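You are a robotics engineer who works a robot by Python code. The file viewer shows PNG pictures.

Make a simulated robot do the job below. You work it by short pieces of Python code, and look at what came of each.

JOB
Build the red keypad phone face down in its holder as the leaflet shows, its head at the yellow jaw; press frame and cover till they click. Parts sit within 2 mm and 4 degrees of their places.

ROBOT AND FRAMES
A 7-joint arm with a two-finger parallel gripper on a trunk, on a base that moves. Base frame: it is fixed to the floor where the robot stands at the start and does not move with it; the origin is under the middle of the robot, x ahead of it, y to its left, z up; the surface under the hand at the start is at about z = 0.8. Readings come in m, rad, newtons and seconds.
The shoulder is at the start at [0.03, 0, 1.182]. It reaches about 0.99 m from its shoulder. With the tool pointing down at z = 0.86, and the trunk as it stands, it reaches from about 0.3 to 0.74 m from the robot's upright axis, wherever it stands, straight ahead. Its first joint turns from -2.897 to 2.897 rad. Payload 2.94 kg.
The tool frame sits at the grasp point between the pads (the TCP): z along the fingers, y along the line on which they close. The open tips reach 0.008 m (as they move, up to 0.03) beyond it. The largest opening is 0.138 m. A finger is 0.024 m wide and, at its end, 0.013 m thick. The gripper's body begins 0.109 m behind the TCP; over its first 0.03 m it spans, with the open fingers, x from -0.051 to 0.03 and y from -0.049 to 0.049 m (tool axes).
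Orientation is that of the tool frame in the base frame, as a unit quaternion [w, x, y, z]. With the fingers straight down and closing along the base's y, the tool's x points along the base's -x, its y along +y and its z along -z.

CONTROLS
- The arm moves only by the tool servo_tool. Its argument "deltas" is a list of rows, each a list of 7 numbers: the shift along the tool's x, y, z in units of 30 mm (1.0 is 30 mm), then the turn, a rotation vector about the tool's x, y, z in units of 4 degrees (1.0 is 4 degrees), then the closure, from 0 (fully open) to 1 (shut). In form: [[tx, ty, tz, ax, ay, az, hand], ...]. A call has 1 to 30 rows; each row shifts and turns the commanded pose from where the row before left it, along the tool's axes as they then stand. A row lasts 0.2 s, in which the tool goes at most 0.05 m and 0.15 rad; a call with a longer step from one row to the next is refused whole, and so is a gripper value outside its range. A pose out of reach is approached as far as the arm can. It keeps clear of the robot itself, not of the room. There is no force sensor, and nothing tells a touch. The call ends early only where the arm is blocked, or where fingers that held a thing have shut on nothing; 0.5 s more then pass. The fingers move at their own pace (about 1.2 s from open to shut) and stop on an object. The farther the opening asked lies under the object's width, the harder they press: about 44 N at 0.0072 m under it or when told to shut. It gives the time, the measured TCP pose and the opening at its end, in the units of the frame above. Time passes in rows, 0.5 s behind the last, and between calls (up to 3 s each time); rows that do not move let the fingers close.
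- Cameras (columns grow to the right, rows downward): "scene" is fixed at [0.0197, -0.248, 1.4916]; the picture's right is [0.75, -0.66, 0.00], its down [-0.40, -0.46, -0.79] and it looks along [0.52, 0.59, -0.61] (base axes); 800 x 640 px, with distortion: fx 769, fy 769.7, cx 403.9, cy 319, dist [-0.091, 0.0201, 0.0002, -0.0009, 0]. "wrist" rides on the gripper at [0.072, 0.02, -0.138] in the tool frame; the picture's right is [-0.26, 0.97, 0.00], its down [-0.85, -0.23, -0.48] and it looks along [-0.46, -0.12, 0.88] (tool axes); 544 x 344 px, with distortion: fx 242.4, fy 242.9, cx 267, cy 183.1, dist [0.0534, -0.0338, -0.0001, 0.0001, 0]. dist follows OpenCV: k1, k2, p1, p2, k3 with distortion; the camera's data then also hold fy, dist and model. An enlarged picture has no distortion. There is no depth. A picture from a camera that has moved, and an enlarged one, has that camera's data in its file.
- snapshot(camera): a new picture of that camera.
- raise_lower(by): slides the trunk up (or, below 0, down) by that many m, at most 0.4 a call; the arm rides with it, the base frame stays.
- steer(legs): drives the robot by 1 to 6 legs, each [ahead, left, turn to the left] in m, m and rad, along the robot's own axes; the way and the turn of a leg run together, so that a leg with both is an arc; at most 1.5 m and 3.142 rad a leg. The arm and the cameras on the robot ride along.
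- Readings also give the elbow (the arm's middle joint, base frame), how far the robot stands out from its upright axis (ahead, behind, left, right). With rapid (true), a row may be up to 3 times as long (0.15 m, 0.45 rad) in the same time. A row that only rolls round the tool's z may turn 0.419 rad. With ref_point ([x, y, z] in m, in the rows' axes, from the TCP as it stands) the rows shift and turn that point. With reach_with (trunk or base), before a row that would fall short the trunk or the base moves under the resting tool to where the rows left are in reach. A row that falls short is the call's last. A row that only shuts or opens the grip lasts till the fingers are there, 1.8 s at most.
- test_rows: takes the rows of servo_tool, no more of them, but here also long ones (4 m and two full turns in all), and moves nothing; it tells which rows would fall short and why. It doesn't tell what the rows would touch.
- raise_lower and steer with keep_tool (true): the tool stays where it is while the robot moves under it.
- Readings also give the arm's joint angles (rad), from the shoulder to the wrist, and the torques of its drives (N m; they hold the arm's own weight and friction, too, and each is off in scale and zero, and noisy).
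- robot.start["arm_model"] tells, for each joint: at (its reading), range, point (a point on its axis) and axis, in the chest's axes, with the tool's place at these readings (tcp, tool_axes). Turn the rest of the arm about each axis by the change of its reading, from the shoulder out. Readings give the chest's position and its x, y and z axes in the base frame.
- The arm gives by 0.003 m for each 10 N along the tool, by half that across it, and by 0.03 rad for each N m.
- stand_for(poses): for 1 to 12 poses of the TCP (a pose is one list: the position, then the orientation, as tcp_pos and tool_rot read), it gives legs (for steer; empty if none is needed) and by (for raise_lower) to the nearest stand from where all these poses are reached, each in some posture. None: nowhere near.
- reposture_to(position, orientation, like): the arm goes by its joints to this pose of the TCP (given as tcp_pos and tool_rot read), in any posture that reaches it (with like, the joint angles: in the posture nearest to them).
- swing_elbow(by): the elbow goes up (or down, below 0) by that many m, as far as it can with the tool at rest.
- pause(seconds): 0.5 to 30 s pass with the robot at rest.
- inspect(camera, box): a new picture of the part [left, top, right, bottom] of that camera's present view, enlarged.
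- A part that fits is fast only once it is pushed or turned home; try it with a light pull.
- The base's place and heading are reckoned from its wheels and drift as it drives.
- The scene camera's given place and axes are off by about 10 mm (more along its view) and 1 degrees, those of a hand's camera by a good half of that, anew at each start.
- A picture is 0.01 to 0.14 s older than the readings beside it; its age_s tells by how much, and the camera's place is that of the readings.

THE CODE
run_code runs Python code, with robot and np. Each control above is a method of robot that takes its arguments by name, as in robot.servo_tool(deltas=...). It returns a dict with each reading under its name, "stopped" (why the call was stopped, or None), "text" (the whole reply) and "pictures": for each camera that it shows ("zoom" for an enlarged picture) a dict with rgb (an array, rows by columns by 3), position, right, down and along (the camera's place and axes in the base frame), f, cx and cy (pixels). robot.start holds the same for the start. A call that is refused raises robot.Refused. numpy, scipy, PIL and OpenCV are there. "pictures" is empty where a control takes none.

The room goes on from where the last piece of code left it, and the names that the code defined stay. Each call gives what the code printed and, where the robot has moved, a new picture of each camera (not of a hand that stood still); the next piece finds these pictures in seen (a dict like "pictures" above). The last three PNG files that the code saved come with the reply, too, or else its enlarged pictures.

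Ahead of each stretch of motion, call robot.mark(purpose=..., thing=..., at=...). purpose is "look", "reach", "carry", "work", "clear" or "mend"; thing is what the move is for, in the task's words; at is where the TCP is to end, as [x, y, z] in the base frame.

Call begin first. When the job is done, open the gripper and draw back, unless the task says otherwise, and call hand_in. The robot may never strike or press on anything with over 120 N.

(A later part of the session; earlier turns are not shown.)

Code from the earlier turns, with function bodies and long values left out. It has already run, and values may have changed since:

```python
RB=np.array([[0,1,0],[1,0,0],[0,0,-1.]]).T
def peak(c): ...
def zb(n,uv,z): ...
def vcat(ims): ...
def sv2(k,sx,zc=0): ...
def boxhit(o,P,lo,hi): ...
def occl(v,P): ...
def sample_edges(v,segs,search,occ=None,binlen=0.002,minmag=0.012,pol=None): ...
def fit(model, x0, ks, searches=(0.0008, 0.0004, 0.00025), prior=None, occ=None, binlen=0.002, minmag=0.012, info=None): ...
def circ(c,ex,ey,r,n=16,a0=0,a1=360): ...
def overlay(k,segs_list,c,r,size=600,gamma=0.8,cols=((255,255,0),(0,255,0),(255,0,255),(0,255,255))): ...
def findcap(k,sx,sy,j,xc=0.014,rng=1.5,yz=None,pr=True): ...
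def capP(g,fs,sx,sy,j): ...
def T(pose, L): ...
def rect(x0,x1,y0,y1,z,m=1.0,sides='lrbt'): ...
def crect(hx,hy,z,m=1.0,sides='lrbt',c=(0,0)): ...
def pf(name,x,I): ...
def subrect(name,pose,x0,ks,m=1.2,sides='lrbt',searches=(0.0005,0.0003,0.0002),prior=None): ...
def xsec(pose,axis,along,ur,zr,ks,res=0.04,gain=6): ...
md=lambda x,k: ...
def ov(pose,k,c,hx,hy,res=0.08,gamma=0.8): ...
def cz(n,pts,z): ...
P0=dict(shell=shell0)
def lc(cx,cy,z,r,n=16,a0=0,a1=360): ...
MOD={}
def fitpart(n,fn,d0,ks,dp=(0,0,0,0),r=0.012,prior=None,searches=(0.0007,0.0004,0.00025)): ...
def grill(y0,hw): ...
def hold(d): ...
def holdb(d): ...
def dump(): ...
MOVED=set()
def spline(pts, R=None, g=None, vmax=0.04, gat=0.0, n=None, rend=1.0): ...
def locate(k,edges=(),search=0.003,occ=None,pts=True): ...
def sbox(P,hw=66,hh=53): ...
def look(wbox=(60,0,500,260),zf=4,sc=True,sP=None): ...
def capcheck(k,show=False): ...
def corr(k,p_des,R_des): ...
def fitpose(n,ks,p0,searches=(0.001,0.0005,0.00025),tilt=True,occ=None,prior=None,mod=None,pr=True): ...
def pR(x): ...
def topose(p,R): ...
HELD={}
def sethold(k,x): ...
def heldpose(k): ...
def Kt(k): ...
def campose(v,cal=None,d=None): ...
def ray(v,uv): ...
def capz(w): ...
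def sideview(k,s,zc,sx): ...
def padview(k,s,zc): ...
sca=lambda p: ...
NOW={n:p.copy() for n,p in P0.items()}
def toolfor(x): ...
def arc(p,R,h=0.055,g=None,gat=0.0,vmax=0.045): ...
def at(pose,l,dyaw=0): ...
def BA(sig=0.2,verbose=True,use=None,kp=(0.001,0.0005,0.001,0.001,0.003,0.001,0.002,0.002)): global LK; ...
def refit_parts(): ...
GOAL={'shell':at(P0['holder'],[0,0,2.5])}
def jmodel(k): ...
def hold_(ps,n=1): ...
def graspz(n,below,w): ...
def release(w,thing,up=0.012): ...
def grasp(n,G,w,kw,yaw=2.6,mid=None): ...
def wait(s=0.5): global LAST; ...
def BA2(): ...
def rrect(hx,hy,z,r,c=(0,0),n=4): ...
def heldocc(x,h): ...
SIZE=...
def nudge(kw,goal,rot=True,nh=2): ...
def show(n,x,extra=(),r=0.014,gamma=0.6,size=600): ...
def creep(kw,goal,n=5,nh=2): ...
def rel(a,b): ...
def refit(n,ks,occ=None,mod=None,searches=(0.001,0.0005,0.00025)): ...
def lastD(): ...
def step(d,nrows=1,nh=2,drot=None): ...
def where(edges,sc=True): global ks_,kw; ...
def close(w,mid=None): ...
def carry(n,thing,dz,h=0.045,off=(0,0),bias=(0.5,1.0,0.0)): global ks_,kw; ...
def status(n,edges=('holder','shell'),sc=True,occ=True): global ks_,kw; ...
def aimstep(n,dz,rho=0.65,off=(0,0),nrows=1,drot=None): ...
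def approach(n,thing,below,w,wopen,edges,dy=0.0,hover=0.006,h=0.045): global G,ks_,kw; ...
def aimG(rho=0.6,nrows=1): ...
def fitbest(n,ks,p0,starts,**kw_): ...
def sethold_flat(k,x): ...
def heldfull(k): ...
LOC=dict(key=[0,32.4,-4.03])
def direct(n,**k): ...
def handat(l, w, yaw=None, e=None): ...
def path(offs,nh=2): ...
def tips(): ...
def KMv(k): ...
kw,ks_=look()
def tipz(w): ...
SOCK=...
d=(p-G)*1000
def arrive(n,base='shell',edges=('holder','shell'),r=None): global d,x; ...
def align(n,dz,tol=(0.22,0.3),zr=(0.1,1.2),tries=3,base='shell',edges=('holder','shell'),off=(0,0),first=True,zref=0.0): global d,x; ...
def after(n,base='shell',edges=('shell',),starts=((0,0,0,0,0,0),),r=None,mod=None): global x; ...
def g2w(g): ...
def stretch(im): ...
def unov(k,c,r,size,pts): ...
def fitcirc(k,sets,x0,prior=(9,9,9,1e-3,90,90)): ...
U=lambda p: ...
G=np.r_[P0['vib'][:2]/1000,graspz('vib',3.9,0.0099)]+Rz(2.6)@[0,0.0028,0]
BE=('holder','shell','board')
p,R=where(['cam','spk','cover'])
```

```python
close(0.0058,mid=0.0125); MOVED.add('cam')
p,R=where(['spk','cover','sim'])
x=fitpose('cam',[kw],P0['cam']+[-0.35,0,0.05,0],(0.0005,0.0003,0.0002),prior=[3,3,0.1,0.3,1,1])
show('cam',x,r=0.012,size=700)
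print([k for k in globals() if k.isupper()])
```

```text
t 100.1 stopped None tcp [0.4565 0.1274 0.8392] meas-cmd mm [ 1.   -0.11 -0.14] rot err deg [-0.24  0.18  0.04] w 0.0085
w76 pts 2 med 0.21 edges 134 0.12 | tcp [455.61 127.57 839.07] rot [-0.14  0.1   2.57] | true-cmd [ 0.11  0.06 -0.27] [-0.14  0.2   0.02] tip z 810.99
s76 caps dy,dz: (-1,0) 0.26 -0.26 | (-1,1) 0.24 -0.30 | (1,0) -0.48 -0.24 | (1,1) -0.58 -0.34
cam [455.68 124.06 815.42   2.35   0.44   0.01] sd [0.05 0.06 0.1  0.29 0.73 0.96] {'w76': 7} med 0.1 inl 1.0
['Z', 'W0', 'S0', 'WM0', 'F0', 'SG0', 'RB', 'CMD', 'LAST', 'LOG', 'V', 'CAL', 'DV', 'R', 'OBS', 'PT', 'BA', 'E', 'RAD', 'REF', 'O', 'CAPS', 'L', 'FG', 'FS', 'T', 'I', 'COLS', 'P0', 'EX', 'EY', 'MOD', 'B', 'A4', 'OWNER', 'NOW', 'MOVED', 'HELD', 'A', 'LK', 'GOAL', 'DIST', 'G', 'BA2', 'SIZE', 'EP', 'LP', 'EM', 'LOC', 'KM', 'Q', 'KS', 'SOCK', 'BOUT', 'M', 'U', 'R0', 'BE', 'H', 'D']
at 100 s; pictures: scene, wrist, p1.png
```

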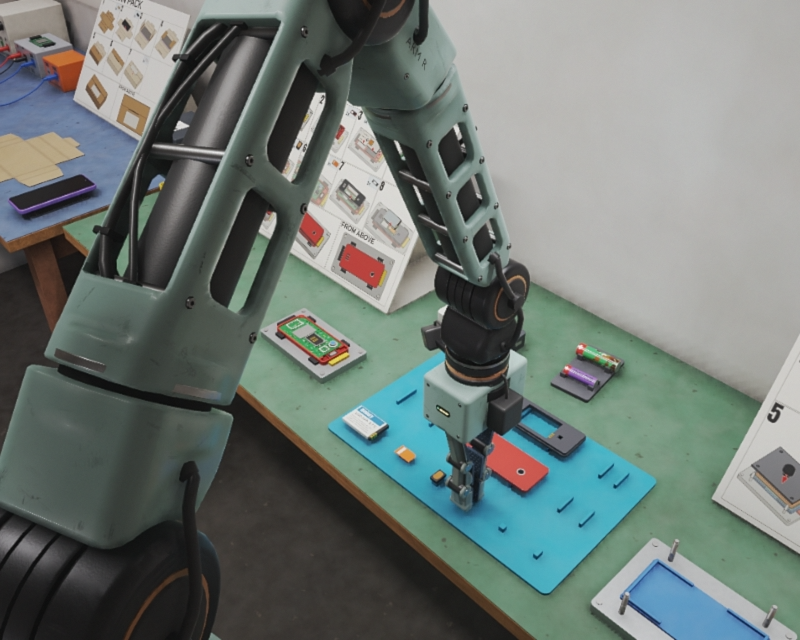

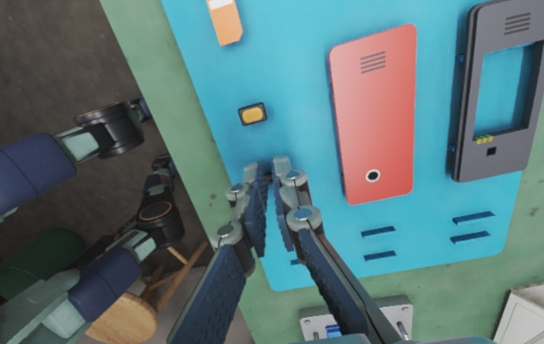

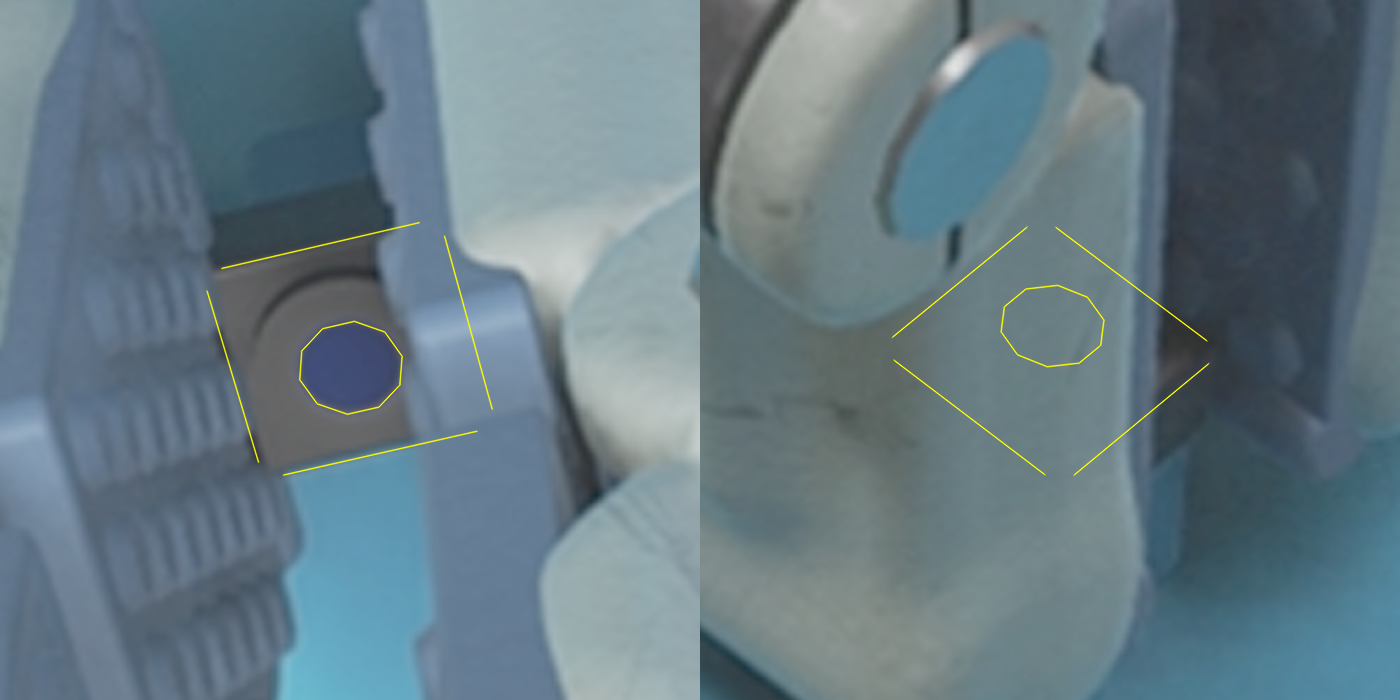

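```python
x[3]=2.57; x[4:]=0; sethold_flat(kw,x)
GOAL['cam']=at(NOW['board'],LOC['cam']); print(GOAL['cam'],SOCK)
carry('cam','camera module',5.6,h=0.04,bias=(-0.1,-0.2,-0.4))
arrive('cam',base='board',edges=BE)
```

```text
in hand: offset (x,y,z like base) mm [ -0.05  -3.45 -23.65] top above tips 4.43 rot [ 0.14 -0.11 -0.  ]
[496.9184 452.2012 822.16     1.0375] [[(-9.41, 31.77, 1.66), (-9.41, 42.18, 1.66)], [(9.41, 31.77, 1.66), (9.41, 42.18, 1.66)], [(-8.21, 30.57, 1.66), (8.21, 30.57, 1.66)], [(-8.21, 43.38, 1.66), (8.21, 43.38, 1.66)], [(-10.57, 31.39, 1.67), (-10.57, 42.54, 1.67)], [(10.58, 31.39, 1.67), (10.58, 42.54, 1.67)], [(-8.57, 29.39, 1.67), (8.58, 29.39, 1.67)], [(-8.57, 44.54, 1.67), (8.58, 44.54, 1.67)], [(-7.9, -22.38, 1.65), (-7.9, -3.59, 1.65)], [(7.9, -22.38, 1.65), (7.9, -3.59, 1.65)], [(-4.4, -25.88, 1.65), (4.4, -25.88, 1.65)], [(-4.4, -0.09, 1.65), (4.4, -0.09, 1.65)], [(-9.26, -24.77, 1.66), (-9.26, -1.21, 1.66)], [(9.27, -24.77, 1.66), (9.27, -1.21, 1.66)], [(-6.76, -27.27, 1.66), (6.77, -27.27, 1.66)], [(-6.76, 1.29, 1.66), (6.77, 1.29, 1.66)], [(-8.6, -42.9, 1.68), (-8.6, -36.080000000000005, 1.68)], [(0.61, -42.9, 1.68), (0.61, -36.080000000000005, 1.68)], [(-7.3999999999999995, -44.1, 1.68), (-0.59, -44.1, 1.68)], [(-7.3999999999999995, -34.88, 1.68), (-0.59, -34.88, 1.68)], [(-9.78, -43.25, 1.67), (-9.78, -35.7, 1.67)], [(1.79, -43.25, 1.67), (1.79, -35.7, 1.67)], [(-7.779999999999999, -45.25, 1.67), (-0.20999999999999996, -45.25, 1.67)], [(-7.779999999999999, -33.7, 1.67), (-0.20999999999999996, -33.7, 1.67)], ((np.float64(17.39402905008617), np.float64(-39.47), np.float64(1.7)), (np.float64(16.981910627796136), np.float64(-37.39814078018872), np.float64(1.7))), ((np.float64(16.981910627796136), np.float64(-37.39814078018872), np.float64(1.7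)), (np.float64(15.808296654856894), np.float64(-35.64170334514311), np.float64(1.7))), ((np.float64(15.808296654856894), np.float64(-35.64170334514311), np.float64(1.7)), (np.float64(14.051859219811282), np.float64(-34.46808937220386), np.float64(1.7))), ((np.float64(14.051859219811282), np.float64(-34.46808937220386), np.float64(1.7)), (np.float64(11.98), np.float64(-34.05597094991383), np.float64(1.7))), ((np.float64(11.98), np.float64(-34.05597094991383), np.float64(1.7)), (np.float64(9.908140780188718), np.float64(-34.46808937220386), np.float64(1.7))), ((np.float64(9.908140780188718), np.float64(-34.46808937220386), np.float64(1.7)), (np.float64(8.151703345143108), np.float64(-35.64170334514311), np.float64(1.7))), ((np.float64(8.151703345143108), np.float64(-35.64170334514311), np.float64(1.7)), (np.float64(6.978089372203864), np.float64(-37.39814078018872), np.float64(1.7))), ((np.float64(6.978089372203864), np.float64(-37.39814078018872), np.float64(1.7)), (np.float64(6.56597094991383), np.float64(-39.47), np.float64(1.7))), ((np.float64(6.56597094991383), np.float64(-39.47), np.float64(1.7)), (np.float64(6.978089372203863), np.float64(-41.54185921981128), np.float64(1.7))), ((np.float64(6.978089372203863), np.float64(-41.54185921981128), np.float64(1.7)), (np.float64(8.151703345143106), np.float64(-43.29829665485689), np.float64(1.7))), ((np.float64(8.151703345143106), np.float64(-43.29829665485689), np.float64(1.7)), (np.float64(9.90814078018872), np.float64(-44.471910627796134), np.float64(1.7))), ((np.float64(9.90814078018872), np.float64(-44.471910627796134), np.float64(1.7)), (np.float64(11.979999999999999), np.float64(-44.88402905008617), np.float64(1.7))), ((np.float64(11.979999999999999), np.float64(-44.88402905008617), np.float64(1.7)), (np.float64(14.051859219811284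), np.float64(-44.471910627796134), np.float64(1.7))), ((np.float64(14.051859219811284), np.float64(-44.471910627796134), np.float64(1.7)), (np.float64(15.808296654856893), np.float64(-43.29829665485689), np.float64(1.7))), ((np.float64(15.808296654856893), np.float64(-43.29829665485689), np.float64(1.7)), (np.float64(16.98191062779614), np.float64(-41.54185921981128), np.float64(1.7))), ((np.float64(16.98191062779614), np.float64(-41.54185921981128), np.float64(1.7)), (np.float64(17.39402905008617), np.float64(-39.47), np.float64(1.7))), ((np.float64(18.586950705189903), np.float64(-39.47), np.float64(1.7)), (np.float64(18.084026528835963), np.float64(-36.94162942667098), np.float64(1.7))), ((np.float64(18.084026528835963), np.float64(-36.94162942667098), np.float64(1.7)), (np.float64(16.651819646605023), np.float64(-34.798180353394976), np.float64(1.7))), ((np.float64(16.651819646605023), np.float64(-34.798180353394976), np.float64(1.7)), (np.float64(14.508370573329024), np.float64(-33.36597347116403), np.float64(1.7))), ((np.float64(14.508370573329024), np.float64(-33.36597347116403), np.float64(1.7)), (np.float64(11.98), np.float64(-32.8630492948101), np.float64(1.7))), ((np.float64(11.98), np.float64(-32.8630492948101), np.float64(1.7)), (np.float64(9.451629426670978), np.float64(-33.36597347116403), np.float64(1.7))), ((np.float64(9.451629426670978), np.float64(-33.36597347116403), np.float64(1.7)), (np.float64(7.308180353394978), np.float64(-34.798180353394976), np.float64(1.7))), ((np.float64(7.308180353394978), np.float64(-34.798180353394976), np.float64(1.7)), (np.float64(5.875973471164037), np.float64(-36.94162942667098), np.float64(1.7))), ((np.float64(5.875973471164037), np.float64(-36.94162942667098), np.float64(1.7)), (np.float64(5.373049294810097), np.float64(-39.47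), np.float64(1.7))), ((np.float64(5.373049294810097), np.float64(-39.47), np.float64(1.7)), (np.float64(5.875973471164036), np.float64(-41.99837057332902), np.float64(1.7))), ((np.float64(5.875973471164036), np.float64(-41.99837057332902), np.float64(1.7)), (np.float64(7.3081803533949765), np.float64(-44.14181964660502), np.float64(1.7))), ((np.float64(7.3081803533949765), np.float64(-44.14181964660502), np.float64(1.7)), (np.float64(9.45162942667098), np.float64(-45.574026528835965), np.float64(1.7))), ((np.float64(9.45162942667098), np.float64(-45.574026528835965), np.float64(1.7)), (np.float64(11.979999999999999), np.float64(-46.0769507051899), np.float64(1.7))), ((np.float64(11.979999999999999), np.float64(-46.0769507051899), np.float64(1.7)), (np.float64(14.508370573329024), np.float64(-45.574026528835965), np.float64(1.7))), ((np.float64(14.508370573329024), np.float64(-45.574026528835965), np.float64(1.7)), (np.float64(16.65181964660502), np.float64(-44.14181964660502), np.float64(1.7))), ((np.float64(16.65181964660502), np.float64(-44.14181964660502), np.float64(1.7)), (np.float64(18.084026528835963), np.float64(-41.99837057332902), np.float64(1.7))), ((np.float64(18.084026528835963), np.float64(-41.99837057332902), np.float64(1.7)), (np.float64(18.586950705189903), np.float64(-39.47), np.float64(1.7)))]
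t 103.0 stopped None tcp [0.4976 0.4537 0.8509] meas-cmd mm [ 0.59 -2.15 -0.91] rot err deg [ 0.08  0.24 -0.07] w 0.0085
tau [0.07, -25.08, -2.47, -7.33, -0.06, -0.1, -0.14]
w77 pts 16 med 0.16 edges 54 0.08 | tcp [496.4  453.72 850.61] rot [0.14 0.13 0.98] | true-cmd [-0.6  -2.14 -1.2 ] [ 0.14  0.13 -0.06] tip z 822.53
s77 caps dy,dz: (-1,0) 0.35 -0.29 | (-1,1) 0.36 -0.27 | (1,0) -0.63 -0.21 | (1,1) -0.61 -0.28
shell now [500.17 486.25 818.96   1.03] moved [-0.03  0.02 -0.   -0.06]
board now [500.2  491.76 817.78   1.02] moved [-0.    0.   -0.   -0.02]
w77 pts 16 med 0.17 edges 453 0.13 | tcp [496.41 453.69 850.64] rot [0.16 0.13 0.98] | true-cmd [-0.6  -2.16 -1.18] [ 0.16  0.13 -0.06] tip z 822.55
cam [496.41 450.47 827.24   1.78   1.58  -0.43] sd [0.06 0.08 0.1  1.45 1.05 2.33] {'w77': 7, 's77': 2} med 0.04 inl 1.0
>>> direct off goal [-0.53 -1.72  5.08  0.76]
pred [496.36 450.31 826.97   0.97   0.3    0.02]
in hand: offset (x,y,z like base) mm [ -0.01  -3.29 -23.39] top above tips 4.69 rot [ 1.42 -0.54  0.81]
tips in shell [ -4.41 -32.4    3.59]
at 103 s; pictures: scene, wrist, p1.png
```

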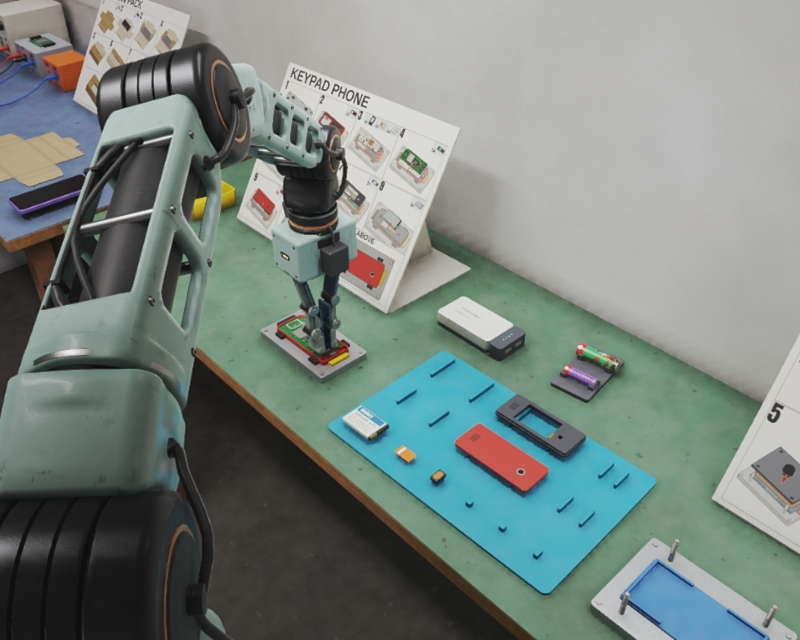

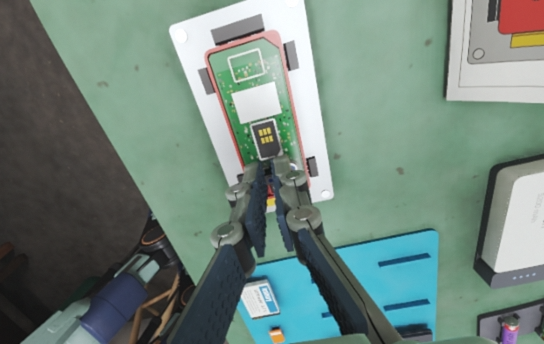

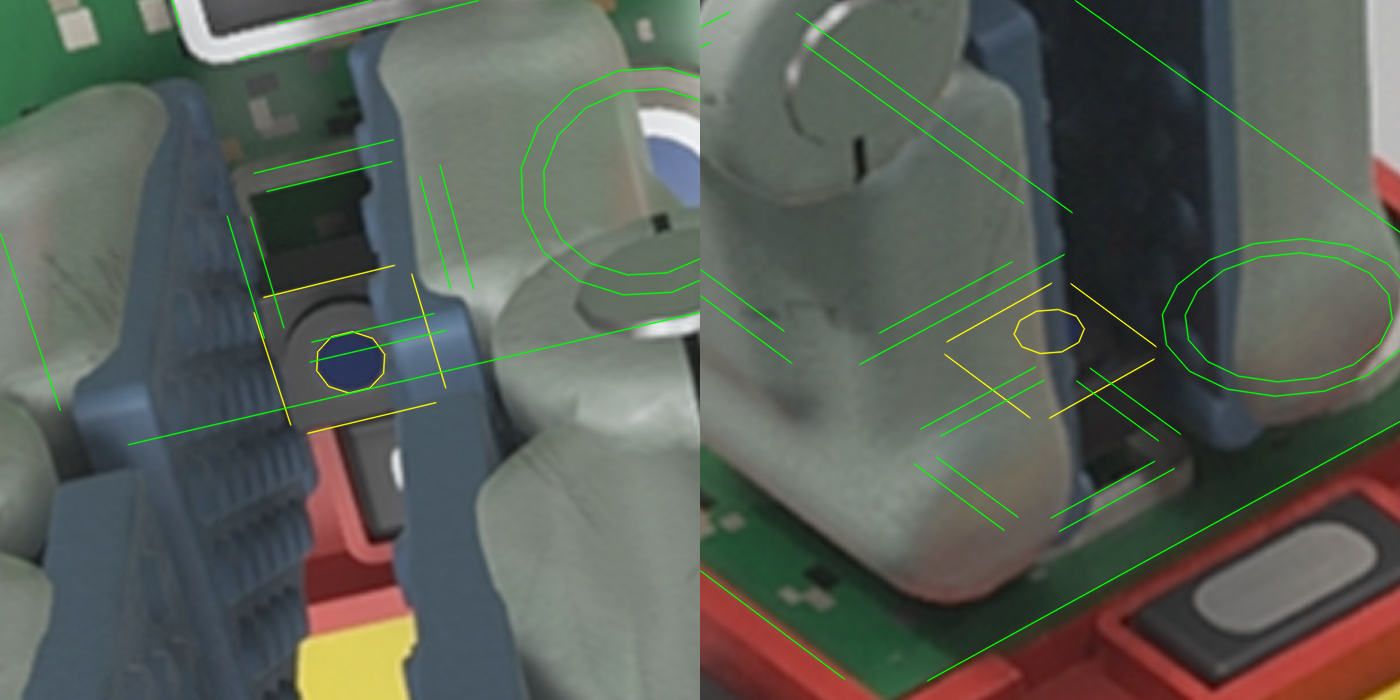

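```python
HELD['t']=RB.T@np.array([-0.03,-3.42,-23.6])/1000; HELD['R']=RB.T.copy(); HELD['tilt']=np.zeros(2)
def chk(n,base='board',edges=BE,h=4.0,size=500):
    global d
    status(n,edges=edges[:1]); oc=heldocc(heldpose(kw),np.array(SIZE[n])+.7)
    for b in edges[1:]: refit(b,[kw,ks_],occ=oc)
    GOAL[n]=at(NOW[base],LOC[n]); xh=heldpose(kw); direct(n); tips()
    d=rel(np.r_[T(xh,[0,0,-h])*1000+[0,0,h],xh[3]],GOAL[n]); print('=== bottom off',d)
    show(n,xh,[T(NOW[base],MOD[base])],r=max(0.018,SIZE[n][1]/850),size=size,gamma=0.8); return d
step([0.4,1.35,-0.4],1,nh=3); d=chk('cam')
```

```text
step [ 0.4   1.35 -0.4 ] [0. 0. 0.]
t 103.9 stopped None tcp [0.4974 0.4545 0.8502] meas-cmd mm [-0.01 -2.7  -1.21] rot err deg [ 0.08  0.24 -0.07] w 0.0085
tau [-0.24, -25.06, -2.69, -7.39, -0.11, -0.1, -0.14]
w78 pts 16 med 0.17 edges 54 0.09 | tcp [497.34 454.82 850.29] rot [0.21 0.09 0.98] | true-cmd [-0.07 -2.38 -1.12] [ 0.21  0.1  -0.06] tip z 822.21
s78 caps dy,dz: (-1,0) 0.50 -0.05 | (-1,1) 0.51 0.01 | (1,0) -0.49 0.04 | (1,1) -0.45 0.00
>>> off goal [ 0.42 -0.71  4.52 -0.05] tilt [0.21 0.09]
shell now [500.19 486.27 818.96   1.07] moved [0.02 0.02 0.   0.04]
board now [500.2  491.77 817.78   1.02] moved [0.   0.01 0.   0.  ]
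cam [497.33 451.59 826.79   1.54   2.03  -0.05] sd [0.06 0.08 0.1  1.46 1.04 2.34] {'w78': 7, 's78': 2} med 0.07 inl 1.0
>>> direct off goal [ 0.41 -0.63  4.63  0.51]
tips in shell [ -3.48 -31.28   3.25]
=== bottom off [ 0.4  -0.72  4.52 -0.05]
at 104 s; pictures: scene, wrist, p1.png
```

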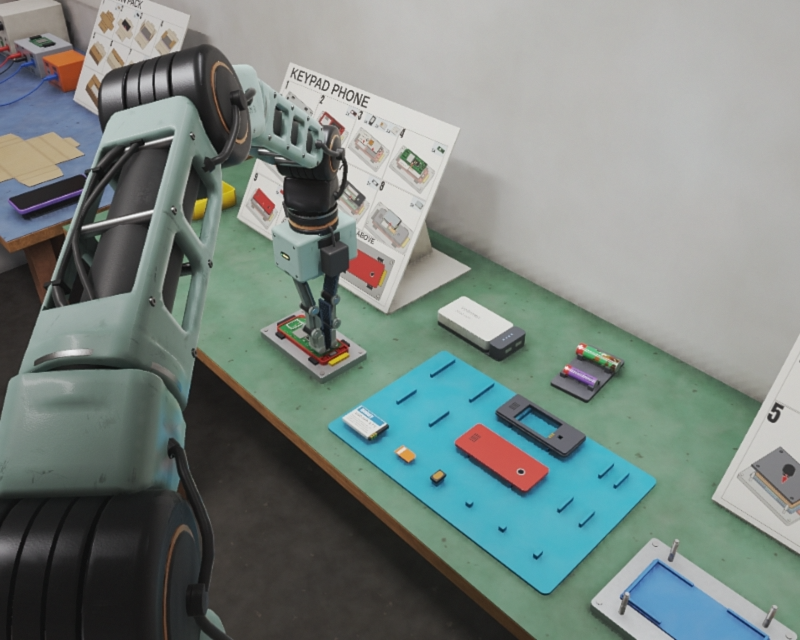

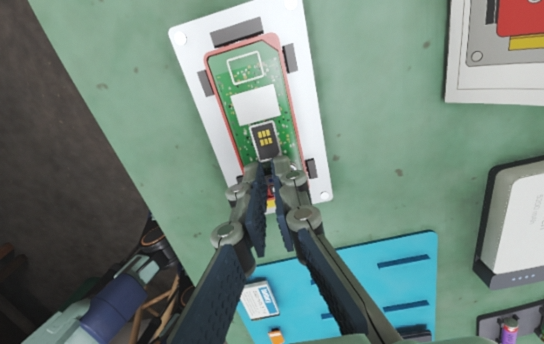

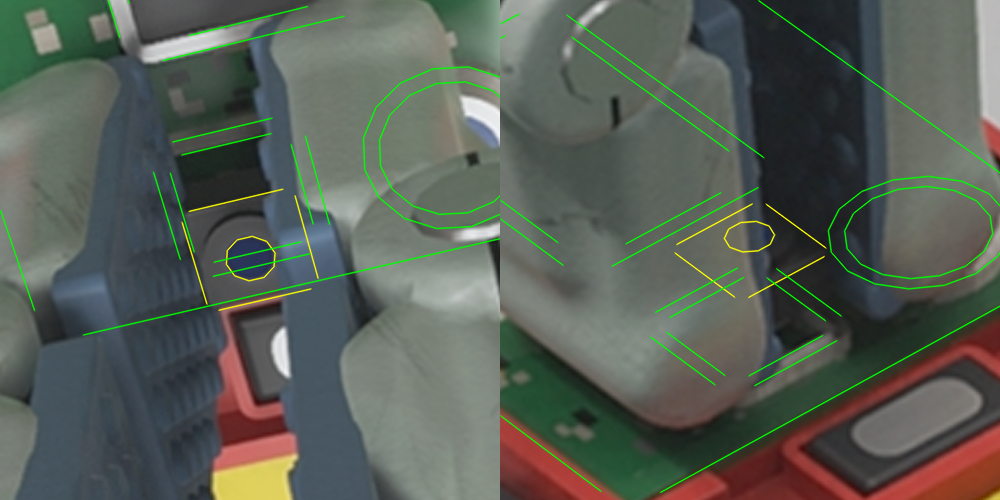

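```python
step([0,0,0],1,nh=2,drot=[0.85,0.75,0]); d=chk('cam')
```

```text
step [0. 0. 0.] [0.85 0.75 0.  ]
t 104.6 stopped None tcp [0.4973 0.4557 0.8497] meas-cmd mm [-0.11 -1.5  -1.71] rot err deg [-0.13 -0.01 -0.07] w 0.0085
tau [-0.03, -24.42, -2.45, -7.87, -0.1, -0.01, -0.09]
w79 pts 15 med 0.13 edges 54 0.12 | tcp [496.65 455.38 850.33] rot [0.78 0.69 1.03] | true-cmd [-0.76 -1.83 -1.08] [-0.07 -0.05 -0.01] tip z 822.25
s79 caps dy,dz: (-1,0) 0.45 -0.23 | (-1,1) 0.47 -0.18 | (1,0) -0.45 -0.24 | (1,1) -0.48 -0.15
>>> off goal [-0.52  0.07  4.53  0.01] tilt [0.79 0.68]
shell now [500.2  486.3  818.96   1.07] moved [ 0.    0.03  0.   -0.  ]
board now [500.2  491.76 817.78   1.03] moved [-0.   -0.01  0.    0.01]
cam [496.42 452.42 826.92   1.86   2.07   0.16] sd [0.06 0.08 0.1  1.44 1.06 2.34] {'w79': 7, 's79': 2} med 0.03 inl 1.0
>>> direct off goal [-0.49  0.22  4.76  0.83]
tips in shell [ -4.46 -30.46   3.29]
=== bottom off [-0.57  0.14  4.53  0.01]
at 105 s; pictures: scene, wrist, p1.png
```

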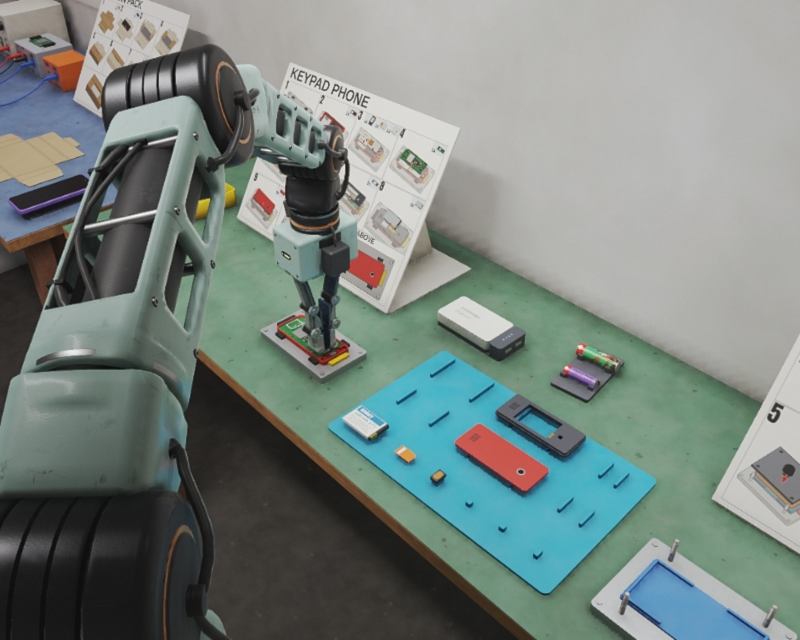

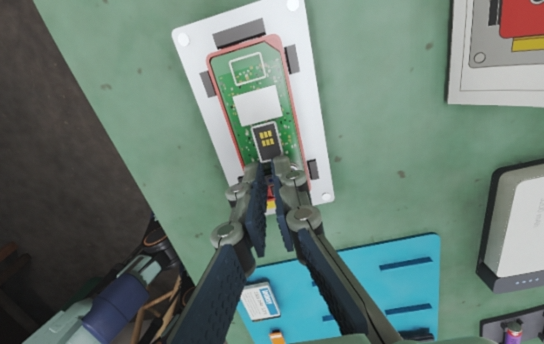

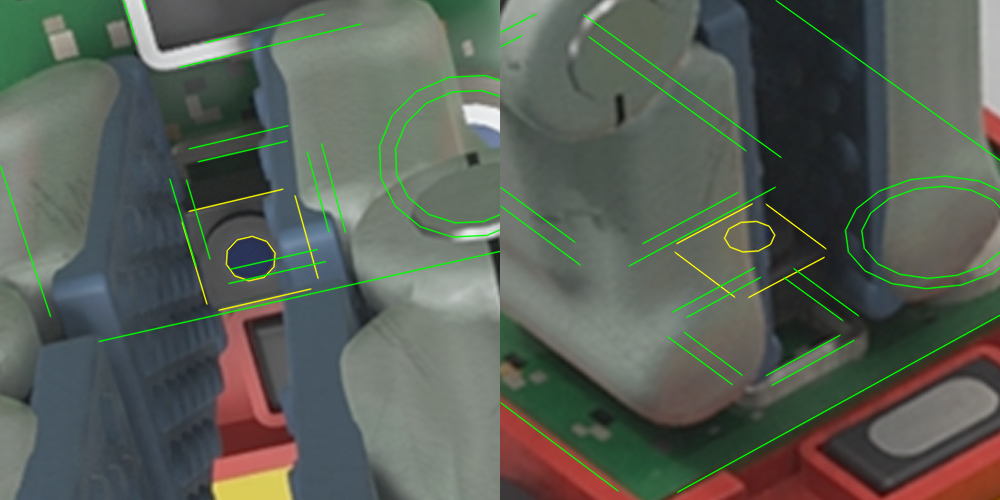

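```python
step([0,0,0],1,nh=2,drot=[-0.3,-0.8,0]); d=chk('cam')
```

```text
step [0. 0. 0.] [-0.3 -0.8  0. ]
t 105.3 stopped None tcp [0.4983 0.4566 0.8498] meas-cmd mm [ 0.89 -0.6  -1.61] rot err deg [-0.15  0.3  -0.07] w 0.0085
tau [-0.3, -25.29, -2.58, -7.48, -0.13, -0.08, -0.13]
w80 pts 16 med 0.12 edges 54 0.08 | tcp [497.36 455.95 850.13] rot [0.41 0.32 1.  ] | true-cmd [-0.05 -1.25 -1.28] [-0.14  0.38 -0.04] tip z 822.05
s80 caps dy,dz: (-1,0) 0.37 -0.27 | (-1,1) 0.43 -0.18 | (1,0) -0.51 -0.18 | (1,1) -0.52 -0.17
>>> off goal [ 0.34  0.5   4.35 -0.03] tilt [0.42 0.32]
shell now [500.2  486.27 818.96   1.07] moved [ 0.   -0.02  0.   -0.  ]
board now [500.21 491.77 817.78   1.03] moved [ 0.    0.01  0.   -0.  ]
cam [497.27 452.83 826.71   1.67   1.66   0.04] sd [0.06 0.08 0.1  1.44 1.06 2.33] {'w80': 7, 's80': 2} med 0.05 inl 1.0
>>> direct off goal [0.37 0.61 4.55 0.64]
tips in shell [ -3.56 -30.06   3.09]
=== bottom off [ 0.33  0.51  4.35 -0.03]
at 105 s; pictures: scene, wrist, p1.png
```

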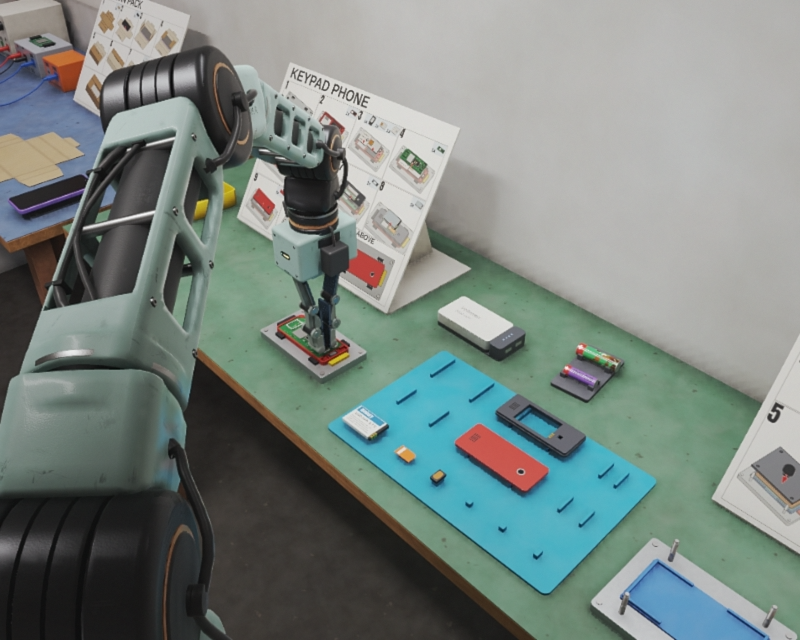

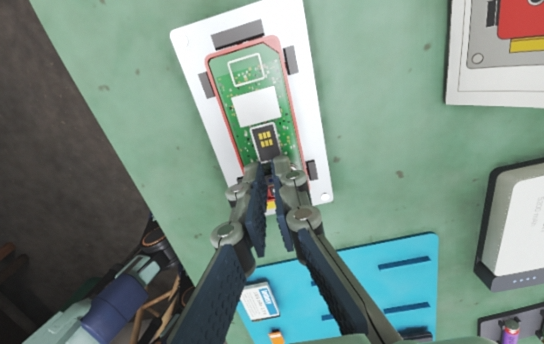

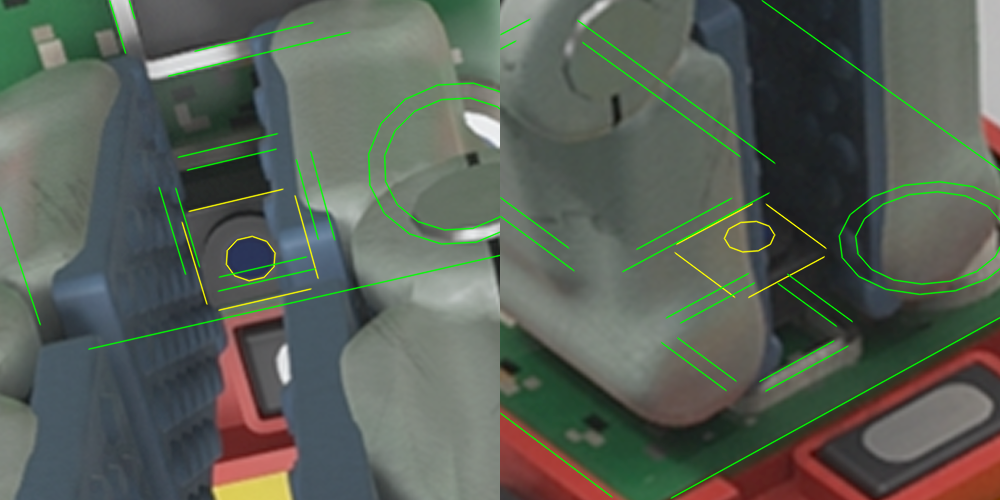

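```python
step([0,0,0],1,nh=2,drot=[-1.4,0.8,0]); d=chk('cam')
```

```text
step [0. 0. 0.] [-1.4  0.8  0. ]
t 106.2 stopped None tcp [0.4968 0.4563 0.8504] meas-cmd mm [-0.61 -0.9  -1.01] rot err deg [-0.13  0.05 -0.07] w 0.0085
tau [-0.27, -25.34, -2.55, -7.45, -0.15, -0.09, -0.12]
w81 pts 16 med 0.18 edges 54 0.11 | tcp [496.68 455.88 850.57] rot [-0.9   0.86  1.02] | true-cmd [-0.73 -1.32 -0.84] [-0.06  0.1  -0.02] tip z 822.5
s81 caps dy,dz: (-1,0) 0.41 -0.26 | (-1,1) 0.49 -0.19 | (1,0) -0.46 -0.27 | (1,1) -0.47 -0.22
>>> off goal [-0.56 -0.13  4.87 -0.01] tilt [-0.89  0.87]
shell now [500.2  486.26 818.97   1.07] moved [ 0.   -0.01  0.    0.  ]
board now [500.21 491.76 817.78   1.02] moved [ 0. -0.  0. -0.]
cam [496.39 452.25 827.28   1.81   0.6    0.35] sd [0.06 0.08 0.1  1.47 1.05 2.32] {'w81': 7, 's81': 2} med 0.04 inl 1.0
>>> direct off goal [-0.52  0.05  5.12  0.79]
tips in shell [ -4.51 -30.75   3.53]
=== bottom off [-0.62 -0.17  4.87 -0.  ]
at 106 s; pictures: scene, wrist, p1.png
```

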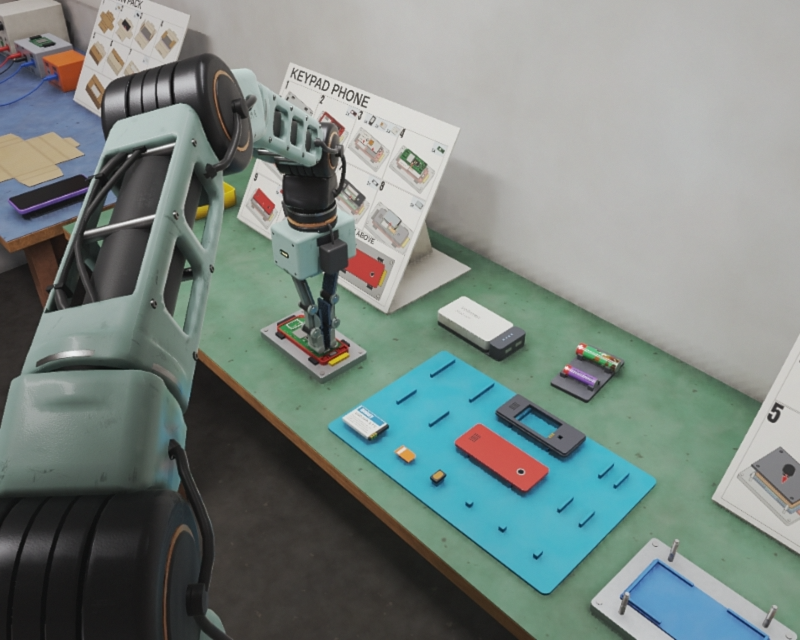

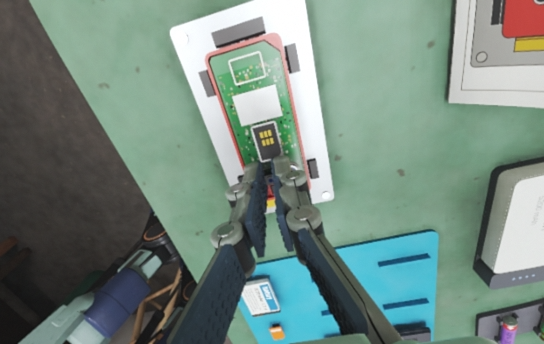

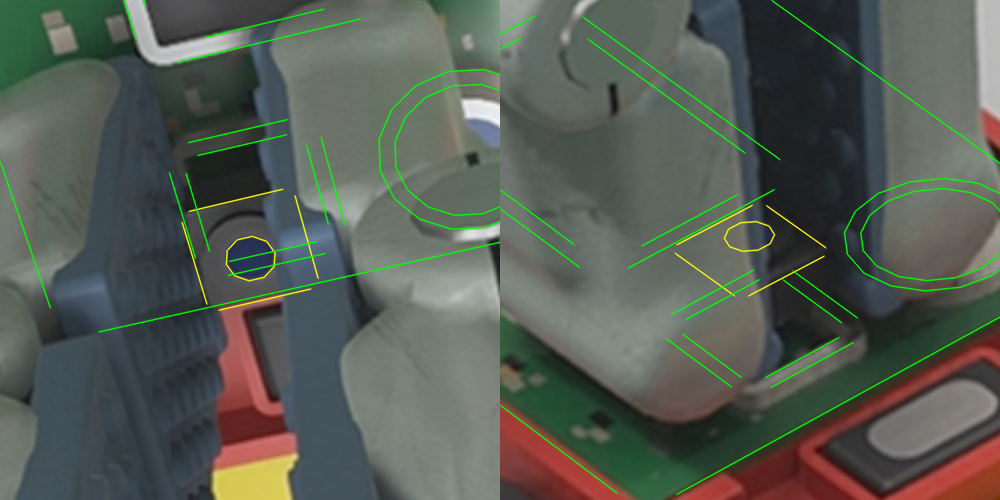

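```python
step([0,0,0],1,nh=2,drot=[-0.1,-0.52,0]); d=chk('cam')
```

```text
step [0. 0. 0.] [-0.1  -0.52  0.  ]
t 106.9 stopped None tcp [0.4968 0.4564 0.8503] meas-cmd mm [-0.61 -0.8  -1.11] rot err deg [-0.27  0.33 -0.06] w 0.0085
tau [-0.23, -24.7, -2.82, -7.71, -0.17, -0.02, -0.13]
w82 pts 16 med 0.19 edges 54 0.13 | tcp [496.67 455.95 850.58] rot [-1.21  0.5   1.  ] | true-cmd [-0.74 -1.25 -0.83] [-0.27  0.25 -0.03] tip z 822.51
s82 caps dy,dz: (-1,0) 0.29 -0.29 | (-1,1) 0.38 -0.25 | (1,0) -0.60 -0.26 | (1,1) -0.57 -0.27
>>> off goal [-0.41 -0.18  4.9  -0.02] tilt [-1.21  0.51]
shell now [500.2  486.26 818.97   1.07] moved [-0. -0.  0.  0.]
board now [500.21 491.76 817.78   1.02] moved [ 0. -0.  0. -0.]
cam [496.53 452.2  827.33   1.79   0.32   0.05] sd [0.06 0.08 0.1  1.48 1.05 2.32] {'w82': 7, 's82': 2} med 0.05 inl 1.0
>>> direct off goal [-0.38  0.    5.17  0.77]
tips in shell [ -4.34 -30.83   3.54]
=== bottom off [-0.45 -0.25  4.9  -0.02]
at 107 s; pictures: scene, wrist, p1.png
```

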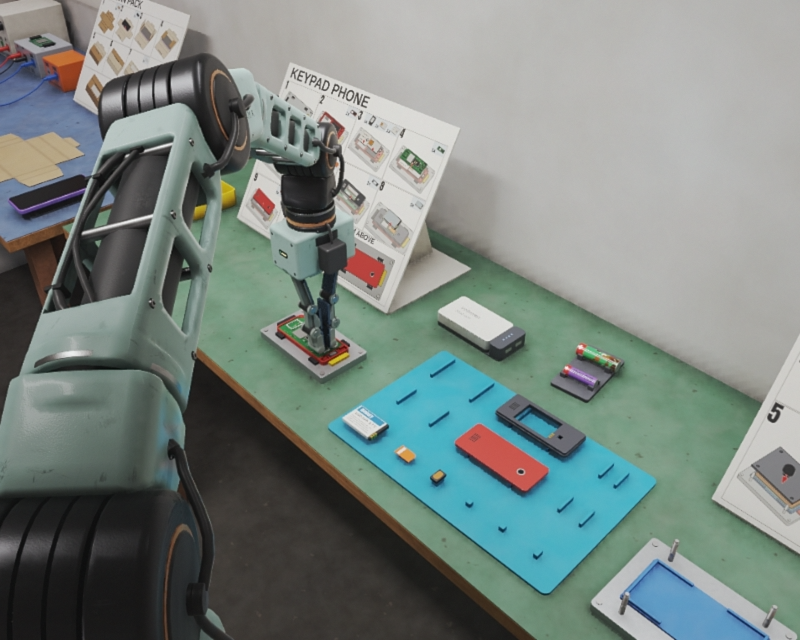

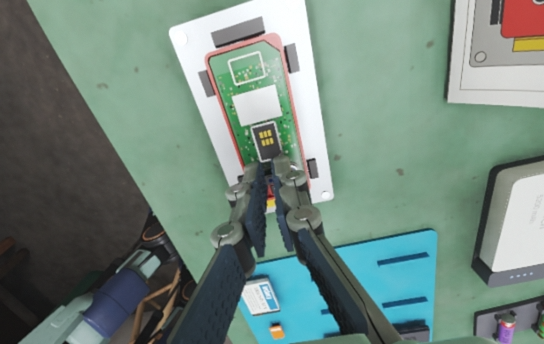

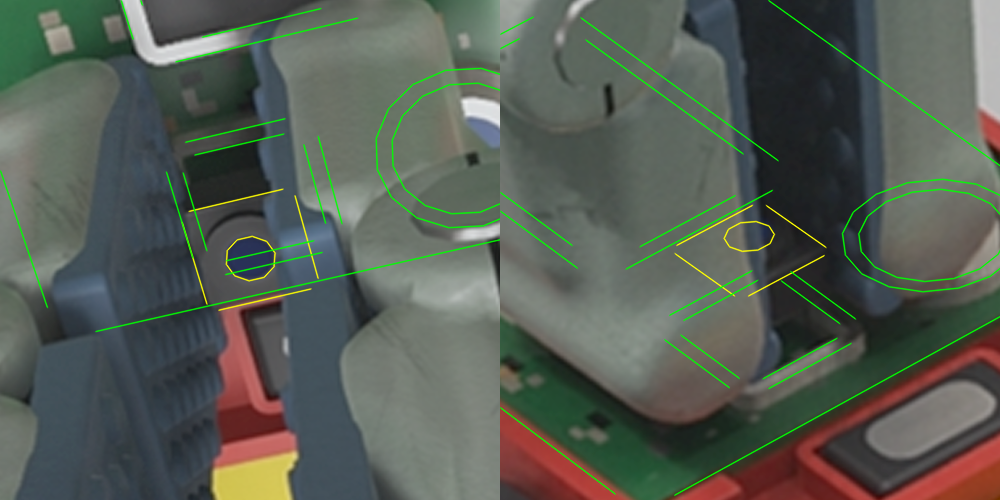

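```python
step([0,0,0],1,nh=2,drot=[0.15,-0.48,0]); d=chk('cam')
```

```text
step [0. 0. 0.] [ 0.15 -0.48  0.  ]
t 107.6 stopped None tcp [0.498  0.4564 0.8503] meas-cmd mm [ 0.59 -0.8  -1.11] rot err deg [-0.01  0.4  -0.06] w 0.0085
tau [-0.19, -25.13, -2.74, -7.75, -0.19, -0.05, -0.09]
w83 pts 16 med 0.16 edges 54 0.14 | tcp [497.9  455.98 850.53] rot [-0.83  0.17  1.01] | true-cmd [ 0.5  -1.23 -0.89] [-0.03  0.41 -0.03] tip z 822.45
s83 caps dy,dz: (-1,0) 0.35 -0.07 | (-1,1) 0.51 -0.08 | (1,0) -0.47 -0.10 | (1,1) -0.47 -0.14
>>> off goal [ 0.95  0.01  4.82 -0.01] tilt [-0.83  0.18]
shell now [500.2  486.27 818.97   1.07] moved [-0.    0.01  0.   -0.  ]
board now [500.21 491.76 817.78   1.03] moved [-0.   -0.01  0.    0.01]
cam [497.88 452.31 827.12   1.73   0.53  -0.28] sd [0.06 0.08 0.1  1.47 1.05 2.32] {'w83': 7, 's83': 2} med 0.04 inl 1.0
>>> direct off goal [0.97 0.1  4.96 0.7 ]
tips in shell [ -2.95 -30.65   3.48]
=== bottom off [ 0.94 -0.06  4.82 -0.02]
at 108 s; pictures: scene, wrist, p1.png
```

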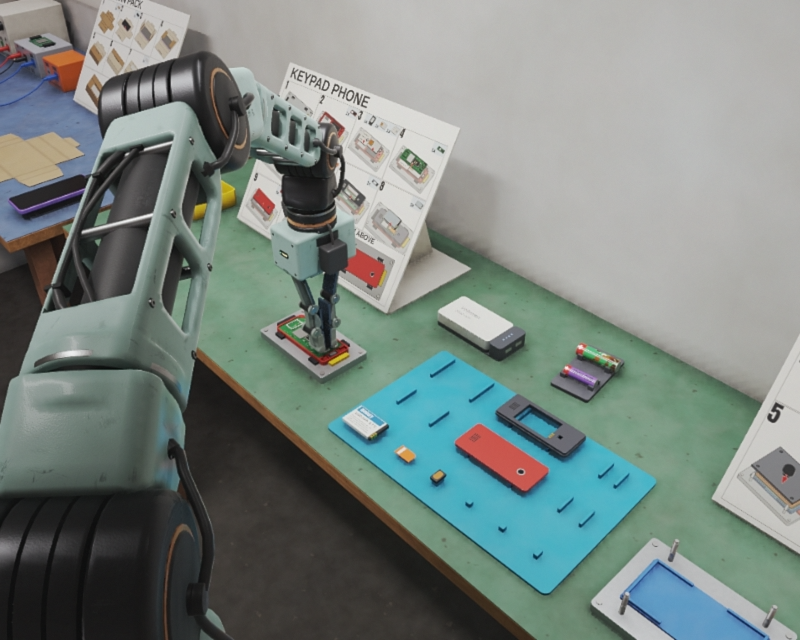

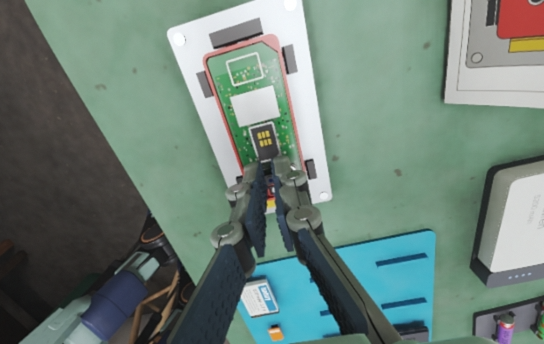

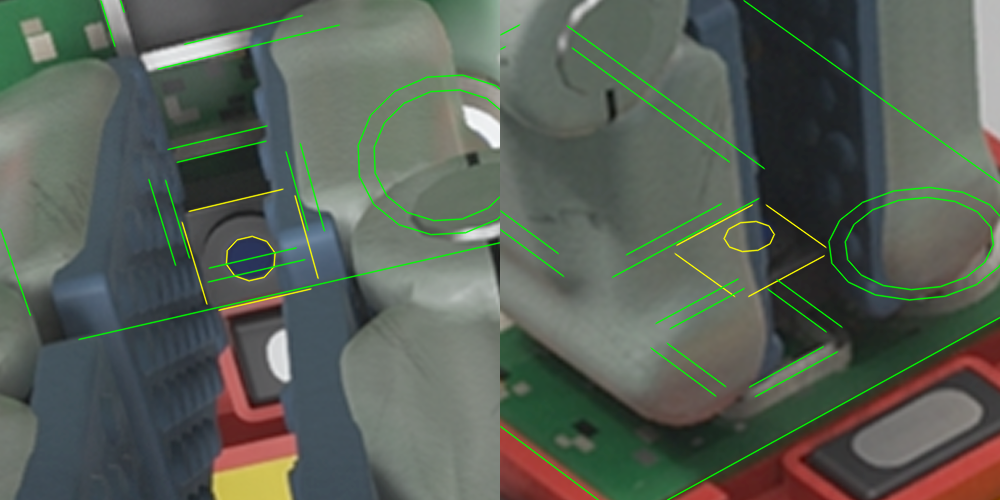

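```python
step([0,0,0],1,nh=2,drot=[0.0,1.55,0]); d=chk('cam')
```

```text
step [0. 0. 0.] [0.   1.55 0.  ]
t 108.3 stopped None tcp [0.4977 0.4557 0.8499] meas-cmd mm [ 0.29 -1.5  -1.51] rot err deg [-0.02 -0.01 -0.07] w 0.0085
tau [0.07, -24.76, -2.54, -7.58, -0.12, -0.07, -0.13]
w84 pts 16 med 0.14 edges 54 0.15 | tcp [497.5  455.81 849.9 ] rot [-0.93  1.29  1.05] | true-cmd [ 0.1  -1.4  -1.51] [-0.14 -0.02  0.01] tip z 821.83
s84 caps dy,dz: (-1,0) 0.47 -0.16 | (-1,1) 0.49 -0.13 | (1,0) -0.48 -0.16 | (1,1) -0.44 -0.19
>>> off goal [ 0.09 -0.2   4.21  0.02] tilt [-0.92  1.29]
shell now [500.18 486.23 818.97   1.05] moved [-0.01 -0.04  0.   -0.02]
board now [500.21 491.75 817.78   1.02] moved [ 0.   -0.   -0.   -0.01]
cam [497.03 452.11 826.56   1.72   0.06   0.9 ] sd [0.06 0.08 0.1  1.48 1.07 2.33] {'w84': 7, 's84': 2} med 0.06 inl 1.0
>>> direct off goal [ 0.12 -0.1   4.4   0.7 ]
tips in shell [ -3.87 -30.82   2.86]
=== bottom off [ 0.   -0.27  4.21  0.03]
at 108 s; pictures: scene, wrist, p1.png
```

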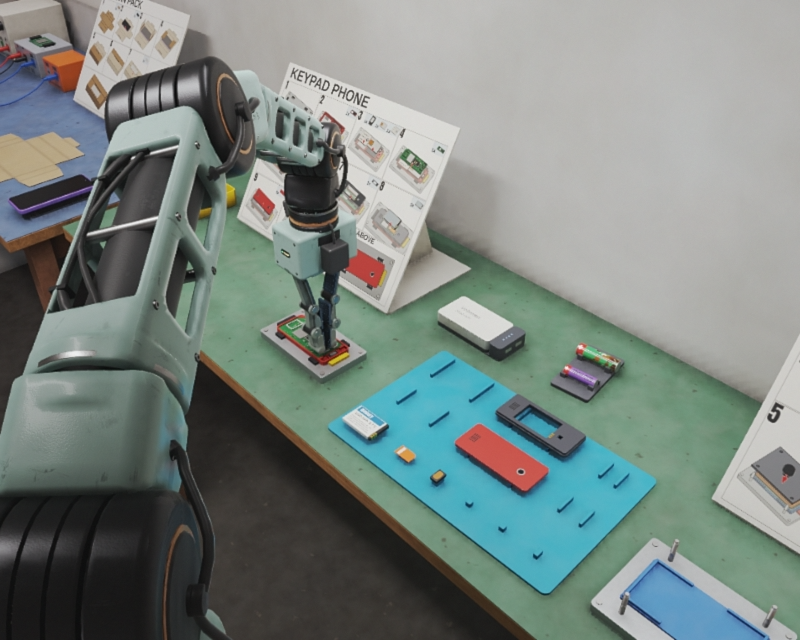

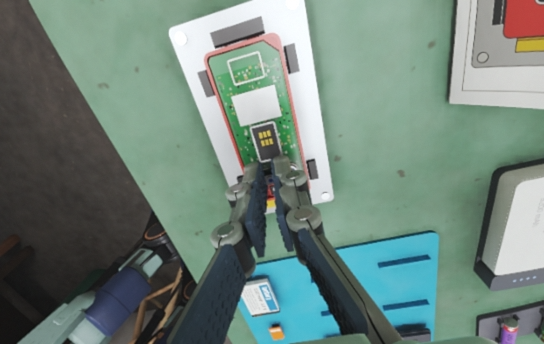

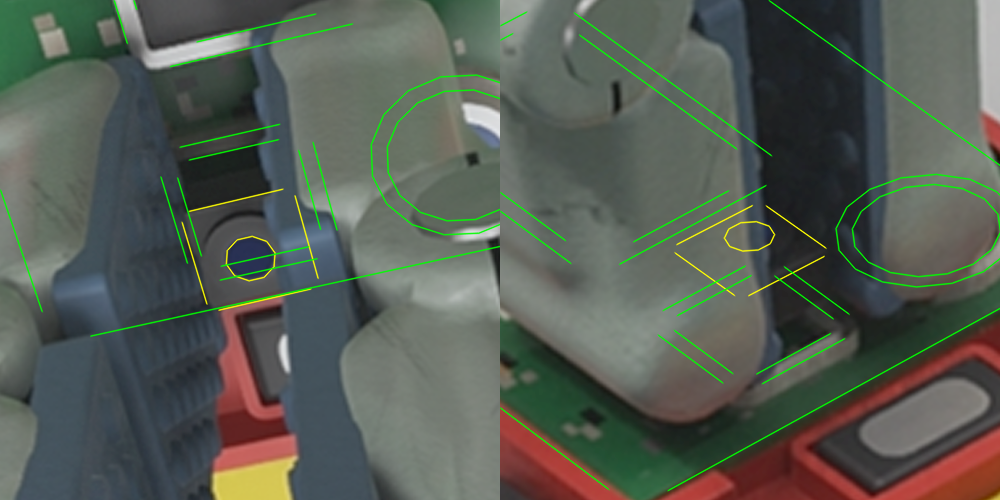

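```python
release(0.0121,'camera module')
after('cam',base='board',edges=('shell','board'),starts=((0,0,0,0,0,0),(0,-0.3,0,0,0,0),(0.3,0,0,0,0,0),(-0.3,0,0,0,0,0)))
```

```text
t 108.9 stopped None tcp [0.4977 0.4558 0.8504] meas-cmd mm [ 0.29 -1.4  -1.01] rot err deg [-0.02 -0.01 -0.07] w 0.0123
w85 pts 15 med 0.16 edges 57 0.12 | tcp [497.39 455.8  850.43] rot [-0.89  1.26  1.05] | true-cmd [-0.02 -1.4  -0.98] [-0.1  -0.05  0.  ] tip z 821.92
s85 caps dy,dz: (-1,0) -0.11 -0.05 | (-1,1) -0.06 -0.06 | (1,0) 0.05 -0.04 | (1,1) 0.08 -0.08
shell now [500.89 486.34 818.97   1.11] moved [ 0.7   0.11 -0.    0.06]
board now [500.01 491.87 817.78   0.95] moved [-0.2   0.12 -0.   -0.07]
[496.92 452.23 822.02   1.15   1.43  -0.35] {'w85': 13, 's85': 7} 0.09 17
[496.92 452.22 822.01   1.27   1.18  -0.24] {'w85': 13, 's85': 8} 0.1 18
[496.92 452.23 822.02   1.15   1.43  -0.36] {'w85': 13, 's85': 7} 0.09 17
[496.92 452.22 822.01   1.28   1.16  -0.24] {'w85': 13, 's85': 8} 0.1 18
in board [ -3.75 -39.6    4.23   0.32] off [ 0.25 -0.11 -0.15  0.32] tilt [ 1.18 -0.24]
at 109 s; pictures: scene, wrist, p1.png
```

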